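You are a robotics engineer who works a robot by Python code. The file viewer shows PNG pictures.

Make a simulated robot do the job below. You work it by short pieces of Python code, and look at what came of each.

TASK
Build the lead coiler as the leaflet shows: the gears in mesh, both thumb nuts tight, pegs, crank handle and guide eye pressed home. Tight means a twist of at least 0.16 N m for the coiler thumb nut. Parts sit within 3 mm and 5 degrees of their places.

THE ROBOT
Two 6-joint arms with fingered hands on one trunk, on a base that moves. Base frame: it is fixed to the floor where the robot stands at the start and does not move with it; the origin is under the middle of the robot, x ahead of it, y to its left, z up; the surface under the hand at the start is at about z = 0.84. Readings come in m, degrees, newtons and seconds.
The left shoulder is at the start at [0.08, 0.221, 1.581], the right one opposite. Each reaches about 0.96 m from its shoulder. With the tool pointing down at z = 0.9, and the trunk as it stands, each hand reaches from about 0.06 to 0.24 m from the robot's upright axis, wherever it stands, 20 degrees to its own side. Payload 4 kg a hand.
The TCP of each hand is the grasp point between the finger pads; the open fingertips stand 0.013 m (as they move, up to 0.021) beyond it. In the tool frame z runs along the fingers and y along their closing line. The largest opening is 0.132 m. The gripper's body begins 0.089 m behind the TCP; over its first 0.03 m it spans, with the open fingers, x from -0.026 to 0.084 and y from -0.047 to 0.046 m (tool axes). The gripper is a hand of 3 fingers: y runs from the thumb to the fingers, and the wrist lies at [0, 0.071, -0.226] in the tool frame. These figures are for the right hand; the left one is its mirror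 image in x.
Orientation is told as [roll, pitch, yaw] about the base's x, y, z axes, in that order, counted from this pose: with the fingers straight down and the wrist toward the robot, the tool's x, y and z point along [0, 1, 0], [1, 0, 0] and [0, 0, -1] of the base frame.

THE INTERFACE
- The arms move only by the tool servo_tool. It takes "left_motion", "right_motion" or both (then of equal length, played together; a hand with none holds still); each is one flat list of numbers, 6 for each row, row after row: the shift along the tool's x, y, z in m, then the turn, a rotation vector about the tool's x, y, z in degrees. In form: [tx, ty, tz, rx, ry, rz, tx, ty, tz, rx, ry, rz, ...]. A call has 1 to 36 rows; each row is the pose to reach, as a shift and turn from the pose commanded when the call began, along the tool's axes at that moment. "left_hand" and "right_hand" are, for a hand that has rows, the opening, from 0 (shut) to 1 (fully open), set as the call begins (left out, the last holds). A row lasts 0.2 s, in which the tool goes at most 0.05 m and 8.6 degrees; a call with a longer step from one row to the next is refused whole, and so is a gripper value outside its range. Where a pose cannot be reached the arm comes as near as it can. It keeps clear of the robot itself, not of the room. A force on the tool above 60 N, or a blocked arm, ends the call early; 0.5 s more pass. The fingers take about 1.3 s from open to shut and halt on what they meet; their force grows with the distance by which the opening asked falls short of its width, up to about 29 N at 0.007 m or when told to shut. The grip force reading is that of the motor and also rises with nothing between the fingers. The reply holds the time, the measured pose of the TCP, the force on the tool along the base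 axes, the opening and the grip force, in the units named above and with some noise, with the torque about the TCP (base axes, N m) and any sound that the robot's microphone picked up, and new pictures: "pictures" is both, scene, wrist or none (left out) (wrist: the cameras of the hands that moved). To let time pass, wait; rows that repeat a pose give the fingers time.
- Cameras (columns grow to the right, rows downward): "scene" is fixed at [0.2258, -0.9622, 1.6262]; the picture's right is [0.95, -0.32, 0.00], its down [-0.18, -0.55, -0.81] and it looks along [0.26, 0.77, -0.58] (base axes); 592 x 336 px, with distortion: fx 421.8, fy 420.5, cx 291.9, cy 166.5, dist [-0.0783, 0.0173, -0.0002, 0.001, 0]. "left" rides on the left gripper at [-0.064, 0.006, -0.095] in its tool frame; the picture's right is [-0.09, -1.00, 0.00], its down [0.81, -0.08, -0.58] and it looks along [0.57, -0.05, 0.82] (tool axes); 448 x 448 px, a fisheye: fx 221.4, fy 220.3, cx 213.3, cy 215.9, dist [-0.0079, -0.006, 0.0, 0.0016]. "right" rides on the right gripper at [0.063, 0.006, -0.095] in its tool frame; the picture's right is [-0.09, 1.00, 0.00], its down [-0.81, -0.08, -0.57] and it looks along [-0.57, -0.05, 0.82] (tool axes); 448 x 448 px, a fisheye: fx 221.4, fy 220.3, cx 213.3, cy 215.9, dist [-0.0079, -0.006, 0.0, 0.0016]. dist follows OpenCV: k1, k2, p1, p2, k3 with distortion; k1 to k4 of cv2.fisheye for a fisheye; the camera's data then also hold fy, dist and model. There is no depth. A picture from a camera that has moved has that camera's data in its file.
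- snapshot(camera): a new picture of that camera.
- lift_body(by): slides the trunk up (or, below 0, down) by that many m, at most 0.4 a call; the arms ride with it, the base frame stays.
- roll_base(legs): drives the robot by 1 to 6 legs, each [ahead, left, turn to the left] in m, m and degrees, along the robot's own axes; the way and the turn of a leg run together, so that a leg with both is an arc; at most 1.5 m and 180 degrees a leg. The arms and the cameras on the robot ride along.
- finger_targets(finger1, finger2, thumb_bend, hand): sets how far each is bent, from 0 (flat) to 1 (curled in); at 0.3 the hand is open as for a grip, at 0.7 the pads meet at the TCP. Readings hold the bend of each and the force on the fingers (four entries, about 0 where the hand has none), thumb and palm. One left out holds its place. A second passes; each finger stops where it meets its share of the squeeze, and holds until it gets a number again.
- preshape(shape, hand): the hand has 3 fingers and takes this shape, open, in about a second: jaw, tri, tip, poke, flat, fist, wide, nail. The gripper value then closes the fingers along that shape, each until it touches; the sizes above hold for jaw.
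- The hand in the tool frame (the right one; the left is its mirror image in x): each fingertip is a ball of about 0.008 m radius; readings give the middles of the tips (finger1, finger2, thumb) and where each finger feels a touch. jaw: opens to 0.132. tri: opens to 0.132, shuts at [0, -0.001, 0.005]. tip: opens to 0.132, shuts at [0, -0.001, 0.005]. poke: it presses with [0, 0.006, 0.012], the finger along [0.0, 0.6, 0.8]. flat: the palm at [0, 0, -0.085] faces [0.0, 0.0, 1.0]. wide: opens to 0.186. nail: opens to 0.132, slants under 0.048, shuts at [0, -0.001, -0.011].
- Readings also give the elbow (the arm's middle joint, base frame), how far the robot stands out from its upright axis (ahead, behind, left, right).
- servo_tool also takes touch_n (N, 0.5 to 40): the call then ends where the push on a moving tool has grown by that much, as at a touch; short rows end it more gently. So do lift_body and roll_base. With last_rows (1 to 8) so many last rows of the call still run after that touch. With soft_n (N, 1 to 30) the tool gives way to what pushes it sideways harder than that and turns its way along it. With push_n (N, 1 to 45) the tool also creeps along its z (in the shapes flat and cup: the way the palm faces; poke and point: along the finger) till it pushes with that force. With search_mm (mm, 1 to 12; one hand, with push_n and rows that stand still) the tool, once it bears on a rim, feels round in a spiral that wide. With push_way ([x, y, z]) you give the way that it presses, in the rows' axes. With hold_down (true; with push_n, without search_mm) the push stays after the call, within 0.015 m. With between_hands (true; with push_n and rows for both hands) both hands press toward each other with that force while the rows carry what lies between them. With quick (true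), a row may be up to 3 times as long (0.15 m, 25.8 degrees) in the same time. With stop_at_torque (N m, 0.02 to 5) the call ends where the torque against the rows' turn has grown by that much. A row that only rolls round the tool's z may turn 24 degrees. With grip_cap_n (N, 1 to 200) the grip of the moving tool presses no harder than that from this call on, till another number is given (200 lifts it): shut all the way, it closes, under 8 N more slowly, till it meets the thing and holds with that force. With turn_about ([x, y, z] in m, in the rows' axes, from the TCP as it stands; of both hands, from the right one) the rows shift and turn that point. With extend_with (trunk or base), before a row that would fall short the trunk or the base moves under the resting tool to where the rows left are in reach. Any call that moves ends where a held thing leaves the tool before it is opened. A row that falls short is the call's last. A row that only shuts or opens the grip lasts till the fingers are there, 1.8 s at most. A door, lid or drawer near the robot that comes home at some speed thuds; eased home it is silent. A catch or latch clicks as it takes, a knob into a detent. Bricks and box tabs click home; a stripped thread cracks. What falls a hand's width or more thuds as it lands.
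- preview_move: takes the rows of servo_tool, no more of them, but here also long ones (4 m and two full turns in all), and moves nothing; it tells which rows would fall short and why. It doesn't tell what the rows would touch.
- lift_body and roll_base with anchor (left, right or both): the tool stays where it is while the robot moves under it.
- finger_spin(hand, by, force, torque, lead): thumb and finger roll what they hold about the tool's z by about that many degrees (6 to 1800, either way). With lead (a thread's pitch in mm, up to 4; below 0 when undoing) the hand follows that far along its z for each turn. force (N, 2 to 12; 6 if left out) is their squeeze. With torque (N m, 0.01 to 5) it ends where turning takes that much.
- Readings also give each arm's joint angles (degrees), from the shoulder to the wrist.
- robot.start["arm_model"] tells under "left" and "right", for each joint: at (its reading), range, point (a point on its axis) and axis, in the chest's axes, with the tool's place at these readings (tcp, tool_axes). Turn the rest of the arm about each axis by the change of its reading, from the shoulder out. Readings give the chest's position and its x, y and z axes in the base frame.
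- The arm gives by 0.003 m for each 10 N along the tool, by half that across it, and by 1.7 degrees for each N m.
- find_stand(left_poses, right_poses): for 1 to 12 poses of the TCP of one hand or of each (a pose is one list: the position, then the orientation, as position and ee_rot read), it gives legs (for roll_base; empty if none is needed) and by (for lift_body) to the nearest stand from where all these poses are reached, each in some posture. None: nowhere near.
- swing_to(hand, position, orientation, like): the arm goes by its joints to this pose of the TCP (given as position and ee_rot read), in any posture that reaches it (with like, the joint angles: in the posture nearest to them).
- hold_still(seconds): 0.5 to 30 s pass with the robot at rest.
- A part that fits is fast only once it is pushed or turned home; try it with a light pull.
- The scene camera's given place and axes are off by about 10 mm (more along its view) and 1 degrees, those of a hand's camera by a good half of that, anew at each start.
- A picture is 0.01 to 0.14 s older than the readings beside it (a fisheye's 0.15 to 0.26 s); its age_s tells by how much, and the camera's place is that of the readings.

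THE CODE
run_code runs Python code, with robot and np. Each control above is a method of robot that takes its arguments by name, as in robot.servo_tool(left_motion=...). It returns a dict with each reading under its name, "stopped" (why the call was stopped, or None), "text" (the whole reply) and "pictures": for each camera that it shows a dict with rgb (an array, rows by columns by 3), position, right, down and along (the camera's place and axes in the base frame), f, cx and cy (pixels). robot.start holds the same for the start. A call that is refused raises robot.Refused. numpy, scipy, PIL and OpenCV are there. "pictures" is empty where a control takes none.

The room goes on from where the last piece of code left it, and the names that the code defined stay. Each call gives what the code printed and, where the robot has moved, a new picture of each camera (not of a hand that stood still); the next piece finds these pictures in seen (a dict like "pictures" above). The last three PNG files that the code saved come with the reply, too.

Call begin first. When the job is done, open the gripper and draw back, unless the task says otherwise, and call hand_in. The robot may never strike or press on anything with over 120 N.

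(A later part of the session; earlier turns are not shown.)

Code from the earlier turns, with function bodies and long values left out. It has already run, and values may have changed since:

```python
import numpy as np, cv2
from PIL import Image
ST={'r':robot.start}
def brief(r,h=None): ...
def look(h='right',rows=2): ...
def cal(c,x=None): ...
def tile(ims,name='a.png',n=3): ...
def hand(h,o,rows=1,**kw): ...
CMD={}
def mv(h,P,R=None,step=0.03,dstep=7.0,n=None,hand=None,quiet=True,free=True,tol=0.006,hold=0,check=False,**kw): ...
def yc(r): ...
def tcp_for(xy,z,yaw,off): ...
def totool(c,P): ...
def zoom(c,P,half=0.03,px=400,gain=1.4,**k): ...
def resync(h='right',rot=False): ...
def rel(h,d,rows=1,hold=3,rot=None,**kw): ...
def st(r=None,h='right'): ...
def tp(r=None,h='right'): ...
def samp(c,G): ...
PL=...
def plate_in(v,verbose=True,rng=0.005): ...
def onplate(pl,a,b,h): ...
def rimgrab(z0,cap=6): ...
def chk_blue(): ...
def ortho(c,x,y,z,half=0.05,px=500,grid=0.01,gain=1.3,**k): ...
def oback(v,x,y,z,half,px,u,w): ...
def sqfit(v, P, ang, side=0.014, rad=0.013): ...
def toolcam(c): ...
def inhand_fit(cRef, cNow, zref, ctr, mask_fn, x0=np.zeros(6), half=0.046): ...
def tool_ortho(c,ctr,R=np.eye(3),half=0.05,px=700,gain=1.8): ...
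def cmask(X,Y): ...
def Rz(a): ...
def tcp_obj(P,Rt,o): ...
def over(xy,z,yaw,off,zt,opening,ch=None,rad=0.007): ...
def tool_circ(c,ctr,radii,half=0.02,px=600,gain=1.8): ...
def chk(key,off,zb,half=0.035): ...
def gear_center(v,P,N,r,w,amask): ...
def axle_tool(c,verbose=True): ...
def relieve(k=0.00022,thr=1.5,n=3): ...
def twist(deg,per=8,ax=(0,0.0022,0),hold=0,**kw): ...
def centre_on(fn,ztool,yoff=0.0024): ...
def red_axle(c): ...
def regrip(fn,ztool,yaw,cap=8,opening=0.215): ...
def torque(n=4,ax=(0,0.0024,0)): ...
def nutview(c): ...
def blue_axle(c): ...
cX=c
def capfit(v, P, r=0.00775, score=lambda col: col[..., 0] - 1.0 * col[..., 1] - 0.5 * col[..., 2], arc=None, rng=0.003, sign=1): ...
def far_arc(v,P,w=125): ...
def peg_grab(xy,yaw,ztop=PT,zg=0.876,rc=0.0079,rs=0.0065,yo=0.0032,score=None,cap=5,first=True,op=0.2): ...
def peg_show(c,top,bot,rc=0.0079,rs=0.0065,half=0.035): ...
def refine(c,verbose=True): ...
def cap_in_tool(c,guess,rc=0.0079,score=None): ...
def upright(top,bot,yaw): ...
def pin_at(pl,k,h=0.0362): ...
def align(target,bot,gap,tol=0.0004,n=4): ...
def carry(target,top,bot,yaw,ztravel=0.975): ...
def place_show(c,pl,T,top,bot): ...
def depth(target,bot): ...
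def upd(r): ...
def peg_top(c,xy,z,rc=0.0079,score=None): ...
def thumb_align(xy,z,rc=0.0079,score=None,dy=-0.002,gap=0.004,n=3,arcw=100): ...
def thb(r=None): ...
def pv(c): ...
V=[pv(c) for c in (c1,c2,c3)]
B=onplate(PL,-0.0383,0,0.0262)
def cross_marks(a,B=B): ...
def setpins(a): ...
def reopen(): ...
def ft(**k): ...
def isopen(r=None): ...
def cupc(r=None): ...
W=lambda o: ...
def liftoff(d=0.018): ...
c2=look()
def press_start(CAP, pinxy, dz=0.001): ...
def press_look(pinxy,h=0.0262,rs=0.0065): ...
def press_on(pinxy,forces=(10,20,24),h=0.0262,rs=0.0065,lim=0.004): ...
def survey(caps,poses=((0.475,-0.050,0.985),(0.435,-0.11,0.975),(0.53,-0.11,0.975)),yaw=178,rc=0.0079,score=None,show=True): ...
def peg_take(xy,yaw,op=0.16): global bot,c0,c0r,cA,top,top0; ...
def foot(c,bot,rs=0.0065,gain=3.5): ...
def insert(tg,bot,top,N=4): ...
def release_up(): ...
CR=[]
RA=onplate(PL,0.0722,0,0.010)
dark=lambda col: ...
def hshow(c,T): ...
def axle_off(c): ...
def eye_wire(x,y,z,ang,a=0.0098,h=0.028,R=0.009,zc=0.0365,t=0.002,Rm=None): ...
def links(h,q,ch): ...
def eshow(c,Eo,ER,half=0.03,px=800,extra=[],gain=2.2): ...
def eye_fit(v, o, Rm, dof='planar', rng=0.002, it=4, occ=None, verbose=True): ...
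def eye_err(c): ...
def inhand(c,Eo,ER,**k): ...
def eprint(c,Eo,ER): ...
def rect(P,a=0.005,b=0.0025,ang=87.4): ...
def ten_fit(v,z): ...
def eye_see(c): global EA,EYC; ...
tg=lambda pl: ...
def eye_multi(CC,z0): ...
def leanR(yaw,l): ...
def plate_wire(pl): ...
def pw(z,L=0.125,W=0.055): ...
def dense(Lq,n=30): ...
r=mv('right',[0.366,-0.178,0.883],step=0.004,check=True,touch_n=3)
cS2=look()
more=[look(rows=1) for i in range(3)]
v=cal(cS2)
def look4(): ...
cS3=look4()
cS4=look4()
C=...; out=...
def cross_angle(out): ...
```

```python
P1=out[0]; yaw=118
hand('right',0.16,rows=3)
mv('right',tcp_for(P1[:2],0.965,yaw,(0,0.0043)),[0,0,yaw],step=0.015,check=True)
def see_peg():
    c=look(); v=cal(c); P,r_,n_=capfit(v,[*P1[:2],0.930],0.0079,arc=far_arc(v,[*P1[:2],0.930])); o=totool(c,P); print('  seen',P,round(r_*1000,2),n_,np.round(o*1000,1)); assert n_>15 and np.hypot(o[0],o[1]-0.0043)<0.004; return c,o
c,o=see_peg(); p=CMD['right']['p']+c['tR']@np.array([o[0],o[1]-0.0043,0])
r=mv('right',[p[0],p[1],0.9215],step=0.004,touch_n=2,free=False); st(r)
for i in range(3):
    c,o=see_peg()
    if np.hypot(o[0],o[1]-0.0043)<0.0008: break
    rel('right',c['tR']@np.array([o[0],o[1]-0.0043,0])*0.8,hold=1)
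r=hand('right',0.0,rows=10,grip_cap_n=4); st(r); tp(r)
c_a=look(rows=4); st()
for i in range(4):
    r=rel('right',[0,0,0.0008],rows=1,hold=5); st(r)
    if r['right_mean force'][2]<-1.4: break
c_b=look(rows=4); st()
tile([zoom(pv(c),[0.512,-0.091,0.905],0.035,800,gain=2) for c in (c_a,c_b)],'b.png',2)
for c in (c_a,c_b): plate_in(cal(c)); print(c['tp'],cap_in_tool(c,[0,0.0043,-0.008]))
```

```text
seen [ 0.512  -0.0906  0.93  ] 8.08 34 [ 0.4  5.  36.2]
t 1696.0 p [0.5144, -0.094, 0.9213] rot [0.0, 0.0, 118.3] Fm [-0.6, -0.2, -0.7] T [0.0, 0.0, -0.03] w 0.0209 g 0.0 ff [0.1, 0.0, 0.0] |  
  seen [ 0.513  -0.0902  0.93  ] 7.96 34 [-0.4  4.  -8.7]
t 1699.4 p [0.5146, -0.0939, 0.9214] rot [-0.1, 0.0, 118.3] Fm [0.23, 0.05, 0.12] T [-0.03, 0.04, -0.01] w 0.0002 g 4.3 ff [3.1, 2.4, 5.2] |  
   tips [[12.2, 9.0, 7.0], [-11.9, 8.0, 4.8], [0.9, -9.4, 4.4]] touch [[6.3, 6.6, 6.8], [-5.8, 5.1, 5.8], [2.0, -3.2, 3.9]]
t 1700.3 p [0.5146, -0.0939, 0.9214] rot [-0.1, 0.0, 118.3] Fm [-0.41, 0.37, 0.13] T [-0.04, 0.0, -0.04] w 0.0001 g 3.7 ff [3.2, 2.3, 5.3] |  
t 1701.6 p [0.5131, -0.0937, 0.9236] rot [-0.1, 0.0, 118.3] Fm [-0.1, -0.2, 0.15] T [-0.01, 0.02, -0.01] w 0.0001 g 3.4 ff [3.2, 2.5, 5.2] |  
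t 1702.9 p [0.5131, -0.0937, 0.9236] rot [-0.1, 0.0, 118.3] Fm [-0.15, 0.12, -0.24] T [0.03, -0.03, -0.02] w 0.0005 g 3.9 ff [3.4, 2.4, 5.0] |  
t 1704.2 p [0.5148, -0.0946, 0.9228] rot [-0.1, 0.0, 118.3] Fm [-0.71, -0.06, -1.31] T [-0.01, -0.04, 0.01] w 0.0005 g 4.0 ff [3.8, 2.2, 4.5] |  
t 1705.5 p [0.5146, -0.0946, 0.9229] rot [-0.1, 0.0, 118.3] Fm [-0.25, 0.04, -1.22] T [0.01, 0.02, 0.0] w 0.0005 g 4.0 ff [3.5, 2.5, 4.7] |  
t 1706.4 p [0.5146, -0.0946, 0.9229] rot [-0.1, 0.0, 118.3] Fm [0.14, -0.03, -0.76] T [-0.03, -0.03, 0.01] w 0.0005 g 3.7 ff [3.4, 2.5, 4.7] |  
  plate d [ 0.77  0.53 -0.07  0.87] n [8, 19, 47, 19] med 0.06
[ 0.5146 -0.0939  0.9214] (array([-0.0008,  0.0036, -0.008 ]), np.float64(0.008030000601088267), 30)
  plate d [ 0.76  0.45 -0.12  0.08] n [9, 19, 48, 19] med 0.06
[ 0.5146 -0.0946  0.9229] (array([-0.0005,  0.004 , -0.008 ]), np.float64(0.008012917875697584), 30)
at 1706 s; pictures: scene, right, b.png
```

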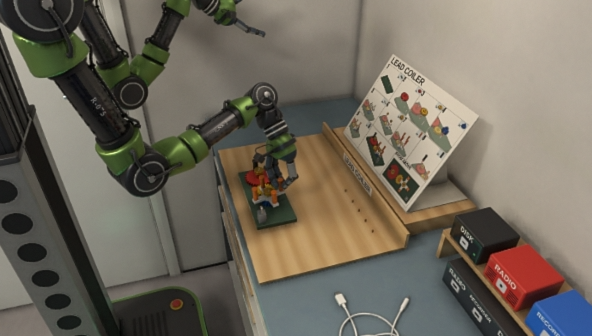

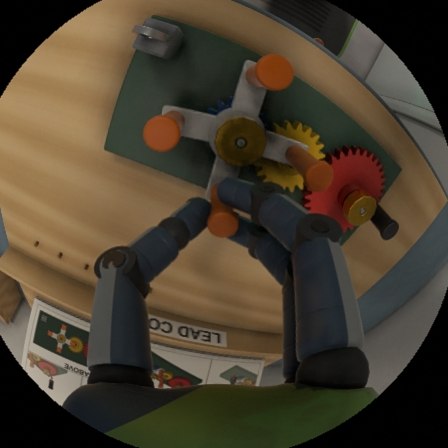

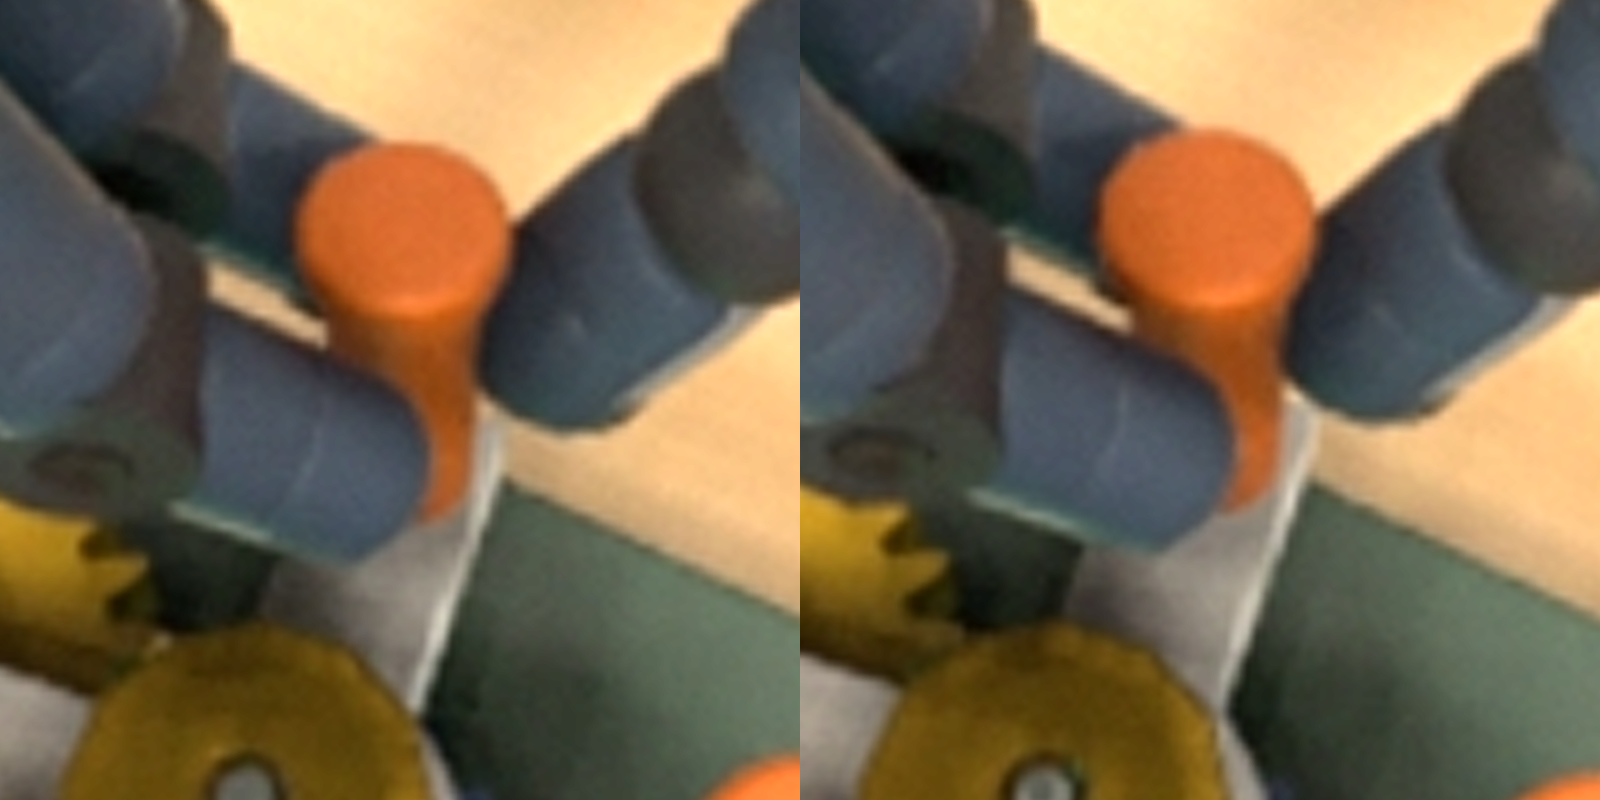

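```python
n=4
for i in range(2):
    r=rel('right',[0,0,0.0007],rows=1,hold=5); st(r); n+=1
    if r['right_mean force'][2]<-1.7: break
c_b=look(rows=4); st(); plate_in(cal(c_b))
r=rel('right',[0,0,-0.0032-0.0007*(n-4)],rows=4,hold=4); st(r)
def pegs_now(c):
    o_=[]
    for P in out:
        pass
a0=8.5; a1=-3.0
pa=lambda a: 0.0382*np.array([np.cos(np.radians(a)),np.sin(np.radians(a)),0])
r=rel('right',pa(a1)-pa(a0),rows=8,hold=4,rot=[0,0,a1-a0]); st(r); tp(r)
c=look(); st()
tile([ortho(pv(c_a),0.477,-0.05,0.8915,0.12,850,grid=0.02,gain=1.5),ortho(pv(c),0.477,-0.05,0.8915,0.12,850,grid=0.02,gain=1.5,circles=cross_marks(-2.6))],'b.png',2)
```

```text
t 1707.7 p [0.5142, -0.0936, 0.9248] rot [-0.1, 0.0, 118.3] Fm [0.09, 0.03, -2.53] T [0.0, -0.03, -0.02] w 0.0004 g 4.2 ff [3.3, 2.6, 4.4] |  
t 1708.6 p [0.5142, -0.0936, 0.9248] rot [-0.1, 0.0, 118.3] Fm [0.42, 0.33, -2.59] T [-0.04, -0.03, -0.03] w 0.0004 g 3.6 ff [3.5, 2.6, 4.3] |  
  plate d [ 0.54  1.43 -0.09  1.36] n [8, 19, 48, 18] med 0.07
t 1710.3 p [0.5141, -0.0935, 0.921] rot [-0.1, 0.0, 118.3] Fm [0.34, -0.22, -0.1] T [0.02, -0.02, 0.01] w 0.0006 g 3.9 ff [3.6, 2.6, 4.8] |  
t 1712.8 p [0.5135, -0.1007, 0.923] rot [0.1, 0.1, 106.5] Fm [0.6, -0.02, 0.2] T [0.03, 0.02, -0.01] w 0.0005 g 3.4 ff [3.9, 3.0, 5.6] |  
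   tips [[11.9, 9.0, 5.7], [-12.0, 8.1, 5.6], [0.9, -9.4, 4.4]] touch [[6.7, 6.3, 6.3], [-6.2, 5.4, 5.1], [1.2, -3.2, 4.4]]
t 1713.3 p [0.5135, -0.1007, 0.923] rot [0.1, 0.1, 106.5] Fm [0.47, 0.18, 0.45] T [0.04, 0.03, 0.02] w 0.0005 g 4.1 ff [3.8, 3.1, 5.7] |
at 1713 s; pictures: scene, right, b.png
```

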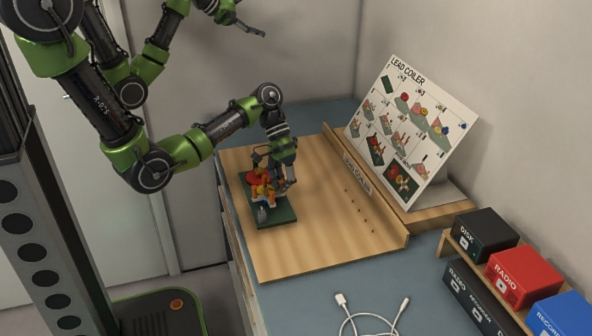

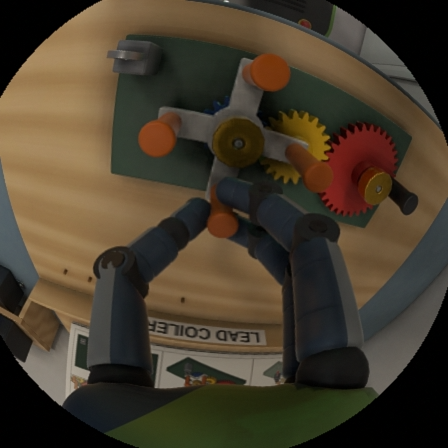

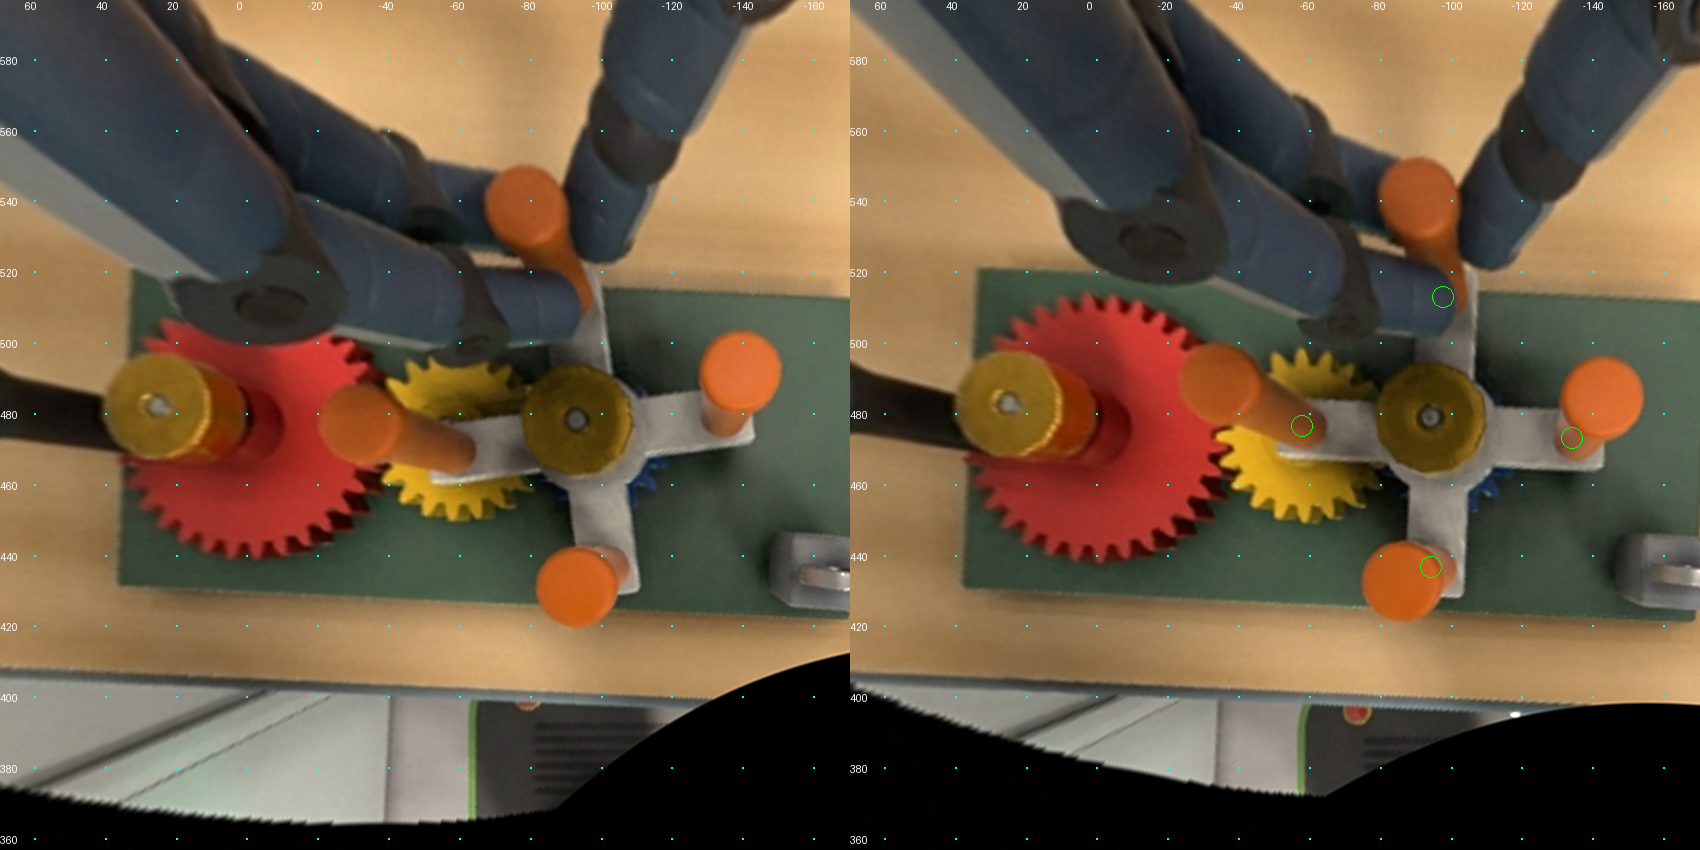

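```python
def handle_ang(c):
    ob,P,r_,n_=peg_top(c,HXY,0.9156,0.0094,lambda col:-col[...,0]); return P,n_,round(np.degrees(np.arctan2(*(P[:2]-RA[:2])[::-1])),1)
HXY=np.array([0.4776,0.043]); c_1=c
a2=-17.0
r=rel('right',pa(a2)-pa(a1),rows=10,hold=4); st(r)
c_2=look()
r=rel('right',pa(a1+0.8)-pa(a2),rows=10,hold=4); st(r)
c_3=look()
tile([ortho(pv(c),0.479,-0.01,0.8765,0.07,600,grid=0.02,gain=1.6) for c in (c_1,c_2,c_3)]+[ortho(pv(c),*B,0.07,600,grid=0.02,gain=1.5,circles=cross_marks(-2.6)) for c in (c_1,c_2,c_3)],'b.png',3)
```

```text
t 1716.2 p [0.5132, -0.1092, 0.9223] rot [0.1, 0.1, 106.4] Fm [0.18, 0.88, 0.23] T [0.02, -0.05, -0.02] w 0.0003 g 3.1 ff [3.2, 5.0, 3.7] |  
t 1719.6 p [0.5139, -0.1007, 0.9212] rot [0.2, 0.2, 106.5] Fm [0.0, -0.84, 0.27] T [-0.01, -0.02, 0.02] w 0.0005 g 3.9 ff [4.9, 3.3, 5.2] |
at 1720 s; pictures: scene, b.png
```

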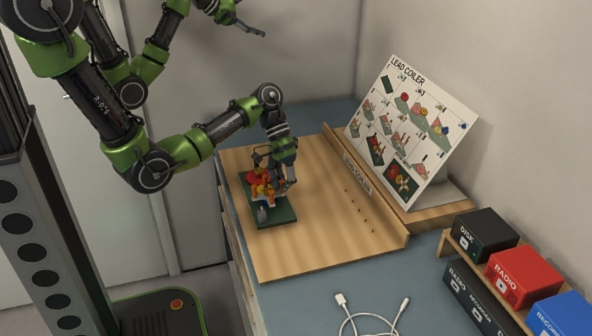

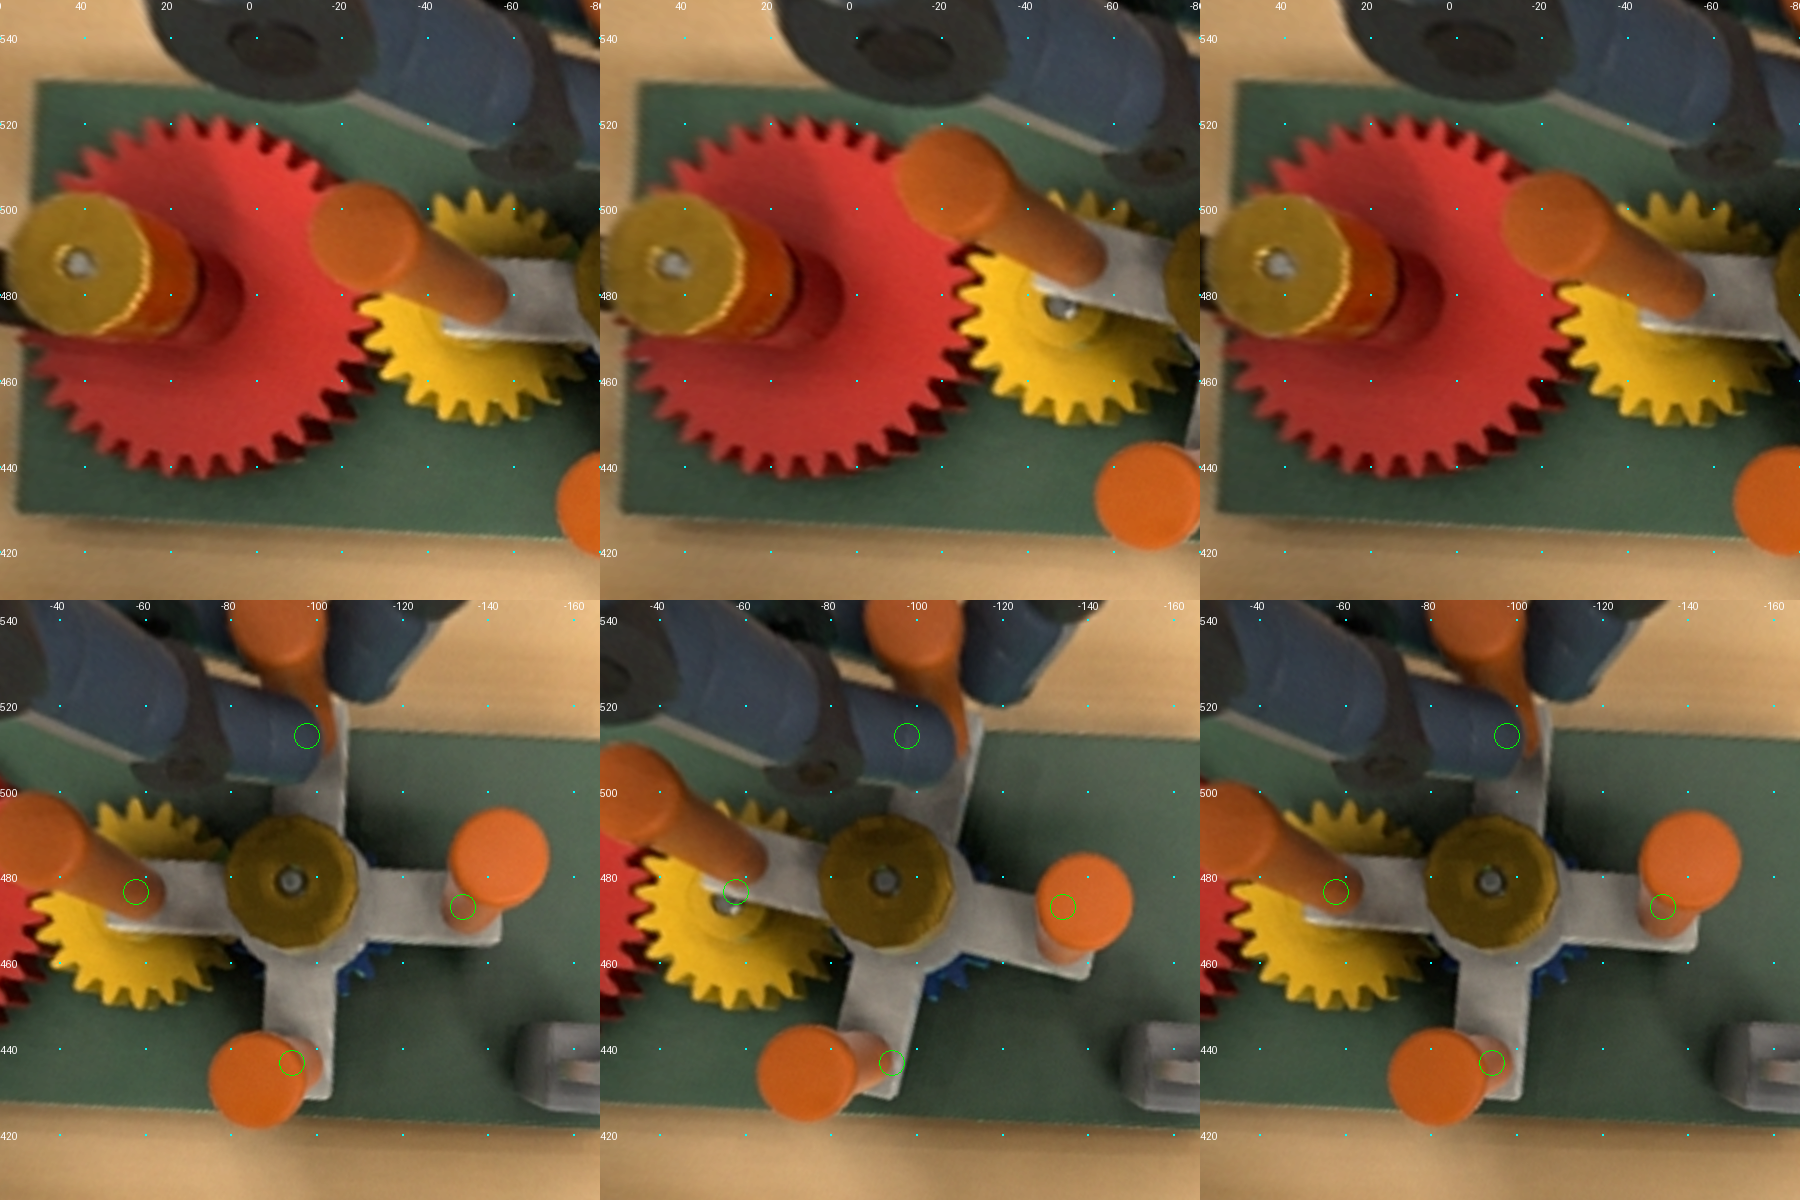

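```python
r=hand('right',0.1,rows=3); r=hand('right',0.17,rows=3); st(r); tp(r)
resync('right'); p=CMD['right']['p']; mv('right',[p[0],p[1],0.975],step=0.008)
hand('right',0.4,rows=3)
setpins(-4)
C,out=survey([(*pin_at(PL,k)[:2],0.929) for k in ('px','py','mx','my')],poses=((0.475,-0.075,0.98),(0.475,-0.03,0.985),(0.52,-0.04,0.98)))
print('cross',cross_angle(out))
mv('right',[0.48,0.075,0.985],[0,0,178],step=0.02,check=True); cN=look(); print(handle_ang(cN))
pics={}
def scan(n,x,depth=0):
    if isinstance(x,dict) and 'rgb' in x and 'r' in x and 'tp' in x: pics[x['r']['clock']]=(n,x)
    elif isinstance(x,(list,tuple)) and depth<2:
        for i,y in enumerate(x): scan('%s[%d]'%(n,i),y,depth+1)
for n,x in list(globals().items()):
    if n!='pics': scan(n,x)
print([(t,pics[t][0],np.round(pics[t][1]['tp'],2).tolist()) for t in sorted(pics) if 700<t<1420])
```

```text
t 1722.5 p [0.514, -0.101, 0.9196] rot [0.1, 0.2, 106.5] Fm [0.09, -0.17, 0.04] T [0.02, 0.01, -0.03] w 0.0225 g 0.1 ff [0.1, 0.0, 0.0] |  
   tips [[11.9, 19.4, 5.2], [-11.8, 18.7, 4.7], [0.6, -20.1, 4.2]] touch []
[ 0.5128 -0.0966  0.9295] 3 0.3
[ 0.4753 -0.0585  0.9304] 2 0.1
[ 0.437  -0.0958  0.9303] 3 0.1
[ 0.4743 -0.134   0.9303] 3 0.3
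cross -0.731582004400785
(array([0.4813, 0.0434, 0.9156]), 21, np.float64(87.1))
[(924.5, 'c_o', [0.48, -0.1, 0.91]), (927.8, 'c_s', [0.48, -0.1, 0.91]), (954.1, 'cX', [0.5, -0.05, 0.96]), (960.0, 'rc[0]', [0.73, -0.12, 0.95]), (961.9, 'rc[1]', [0.67, -0.22, 0.93]), (965.9, 'rc[2]', [0.71, -0.16, 0.91]), (980.4, 'rc[3]', [0.71, -0.16, 0.88]), (983.9, 'rc[4]', [0.71, -0.16, 0.88]), (986.1, 'cB', [0.71, -0.16, 0.89]), (1015.7, 'b[0][0]', [0.51, -0.1, 0.96]), (1075.9, 'V[0]', [0.51, -0.09, 0.97]), (1077.5, 'V[1]', [0.51, -0.05, 0.99]), (1079.5, 'V[2]', [0.56, -0.09, 0.97]), (1226.4, 'c2', [0.44, -0.06, 0.97]), (1228.2, 'c1', [0.44, -0.1, 0.96]), (1367.5, 'cA0', [0.48, -0.09, 0.98]), (1411.7, 'CR[0]', [0.48, 0.02, 0.98]), (1413.3, 'CR[1]', [0.48, 0.08, 0.96]), (1414.9, 'CR[2]', [0.52, 0.07, 0.96]), (1417.5, 'CR[3]', [0.48, 0.05, 0.96])]
at 1735 s; pictures: scene, right
```

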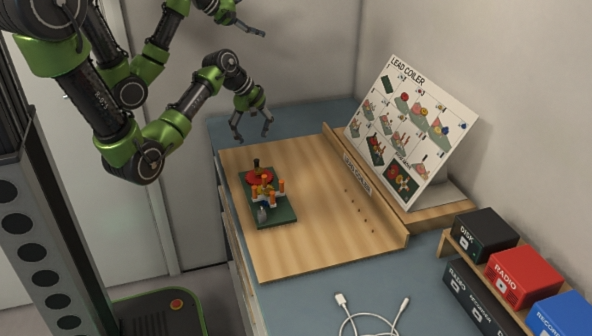

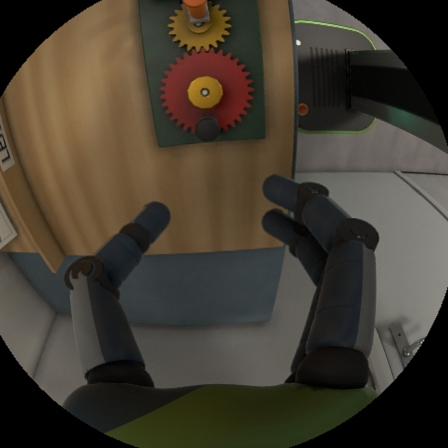

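```python
def nut_phase(v,A):
    P,r_,n_=capfit(v,A,0.0136,score=lambda col:col[...,1]*0.5+col[...,0]*0.5-1.2*col[...,2]-0.6*np.abs(col[...,0]-1.35*col[...,1]),rng=0.002)
    an=np.radians(np.arange(0,360,2.)); s=np.linspace(-0.002,0.002,33); R_=[]
    for a in an:
        col,_=samp(v,P+np.array([np.cos(a),np.sin(a),0])*(r_+s[:,None])); g=col[...,1]*0.5+col[...,0]*0.5-1.2*col[...,2]-0.6*np.abs(col[...,0]-1.35*col[...,1])
        d=-np.gradient(g); d=np.maximum(d-0.4*d.max(),0); R_.append((d*s).sum()/max(d.sum(),1e-9))
    R_=np.clip(np.array(R_)-np.median(R_),-0.0006,0.0006)*1000
    F_=np.array([np.mean(R_*np.exp(-1j*n*an)) for n in range(6,21)]); n=12
    return 'best n %d'%(6+np.argmax(abs(F_))),round(abs(F_[n-6])*2,3),round((-np.degrees(np.angle(F_[n-6]))/n)%30,1),P
NB=onplate(PL,-0.0383,0,0.0412); NR=onplate(PL,0.0722,0,0.0356)
L1=[('954',pv(cX)),('1077',V[1]),('1226',pv(c2)),('now',pv(C[1]))]
for t,v in L1: print('coiler nut',t,nut_phase(v,NB))
L2=[('1413',pv(CR[1])),('now',pv(cN))]
for t,v in L2: print('crank nut',t,nut_phase(v,NR))
tile([ortho(v,*NB,0.018,420,grid=0.005,gain=1.5) for t,v in L1]+[ortho(v,*NR,0.018,420,grid=0.005,gain=1.5) for t,v in [('954',pv(cX))]+L2],'b.png',4)
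```

```text
coiler nut 954 ('best n 12', np.float64(0.139), np.float64(22.3), array([ 0.475 , -0.0966,  0.9065]))
coiler nut 1077 ('best n 12', np.float64(0.136), np.float64(22.0), array([ 0.4746, -0.0963,  0.9065]))
coiler nut 1226 ('best n 12', np.float64(0.107), np.float64(22.6), array([ 0.475 , -0.0963,  0.9065]))
coiler nut now ('best n 12', np.float64(0.096), np.float64(21.7), array([ 0.4748, -0.0965,  0.9065]))
crank nut 1413 ('best n 12', np.float64(0.147), np.float64(13.3), array([0.4798, 0.0144, 0.9009]))
crank nut now ('best n 12', np.float64(0.134), np.float64(13.3), array([0.4798, 0.0144, 0.9009]))
at 1735 s; pictures: b.png
```

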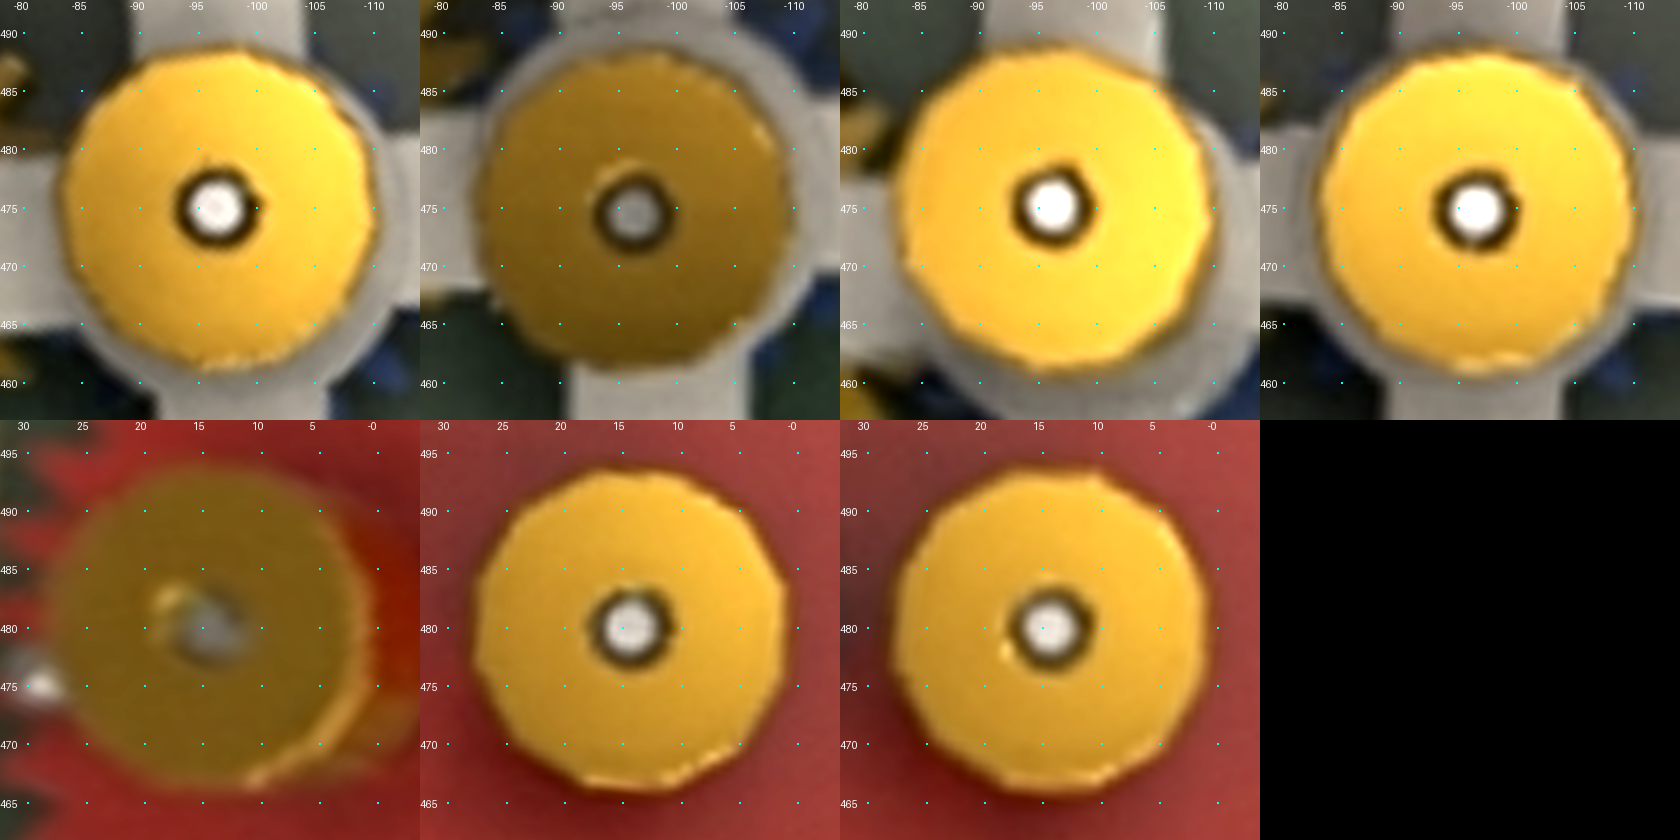

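```python
mv('right',[0.49,-0.01,1.05],[0,0,172],step=0.02,check=True)
r=hand('right',1.0,rows=5,grip_cap_n=200); st(r)
cF=look(); plate_in(cal(cF))
mv('right',[0.52,-0.26,1.08],[0,0,155],step=0.025,check=True); st(); brief(ST['r'])
s=robot.snapshot(camera='scene')['pictures']['scene']
tile([ortho(pv(cF),0.477,-0.06,0.88,0.145,850,grid=0.02,gain=1.5),Image.fromarray(np.clip(s['rgb'][140:250,215:325]*1.4,0,255).astype(np.uint8)).resize((850,850),Image.BICUBIC)],'b.png',2)
```

```text
t 1738.3 p [0.4886, -0.008, 1.0518] rot [-0.1, -0.1, 172.1] Fm [-0.08, 0.1, 0.01] T [-0.05, 0.0, -0.01] w 0.1309 g 0.1 ff [0.1, 0.1, 0.1] |  
  plate d [-0.9   1.37 -0.09  1.22] n [18, 13, 48, 43] med 0.08
t 1741.6 p [0.5197, -0.2618, 1.0801] rot [0.1, -0.2, 155.0] Fm [0.0, -0.6, -0.1] T [0.0, 0.01, 0.03] w 0.1309 g 0.1 ff [0.0, 0.1, 0.0] |  
left t 1741.6 pos [0.6005, 0.3303, 1.2689] rot [2.8, -85.1, -2.8] F [-0.3, -0.6, 0.1] T [-0.01, 0.03, 0.01] w 0.1316 ff 0.0 stop: None
right t 1741.6 pos [0.5197, -0.2618, 1.0801] rot [0.1, -0.2, 155.0] F [0.0, -0.6, -0.1] T [0.0, 0.01, 0.03] w 0.1309 ff 0.1 stop: None
at 1742 s; pictures: scene, right, b.png
```

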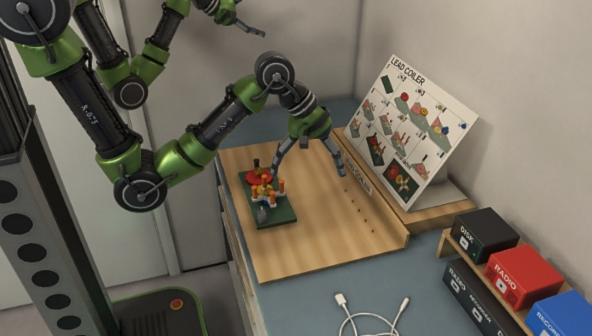

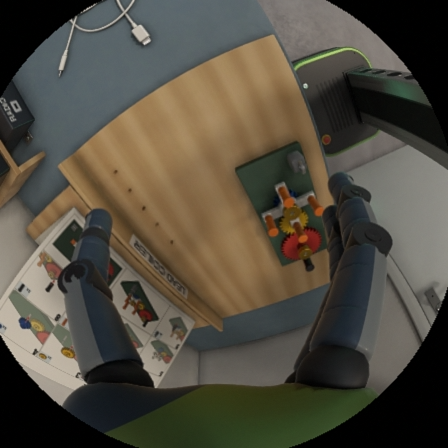

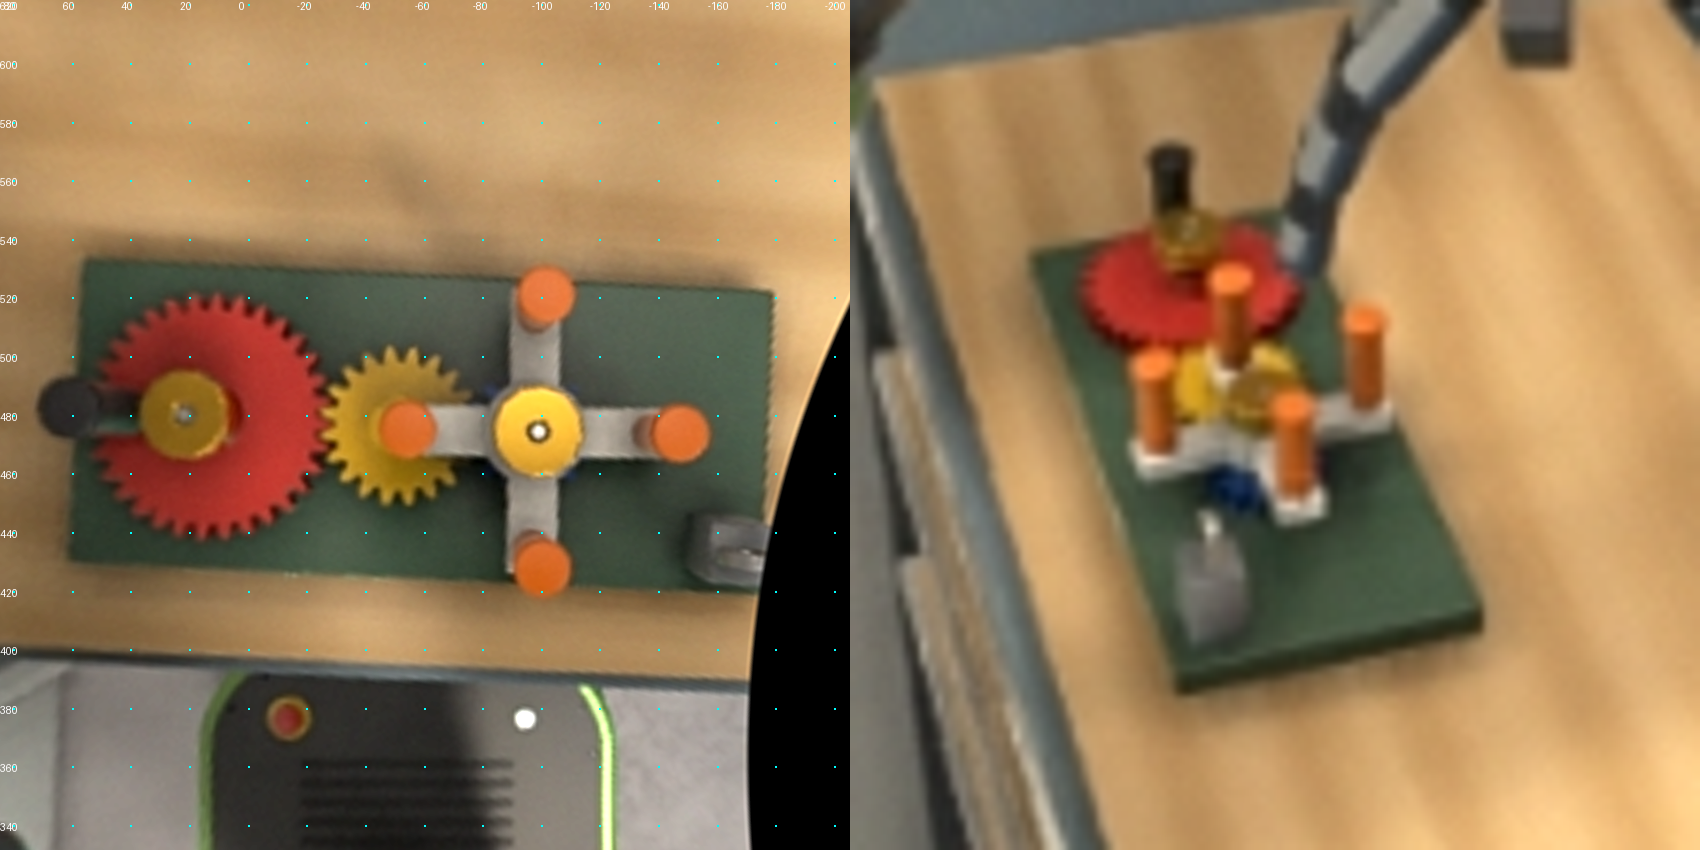

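Request:
hand_in()

```text
Handed in.
```

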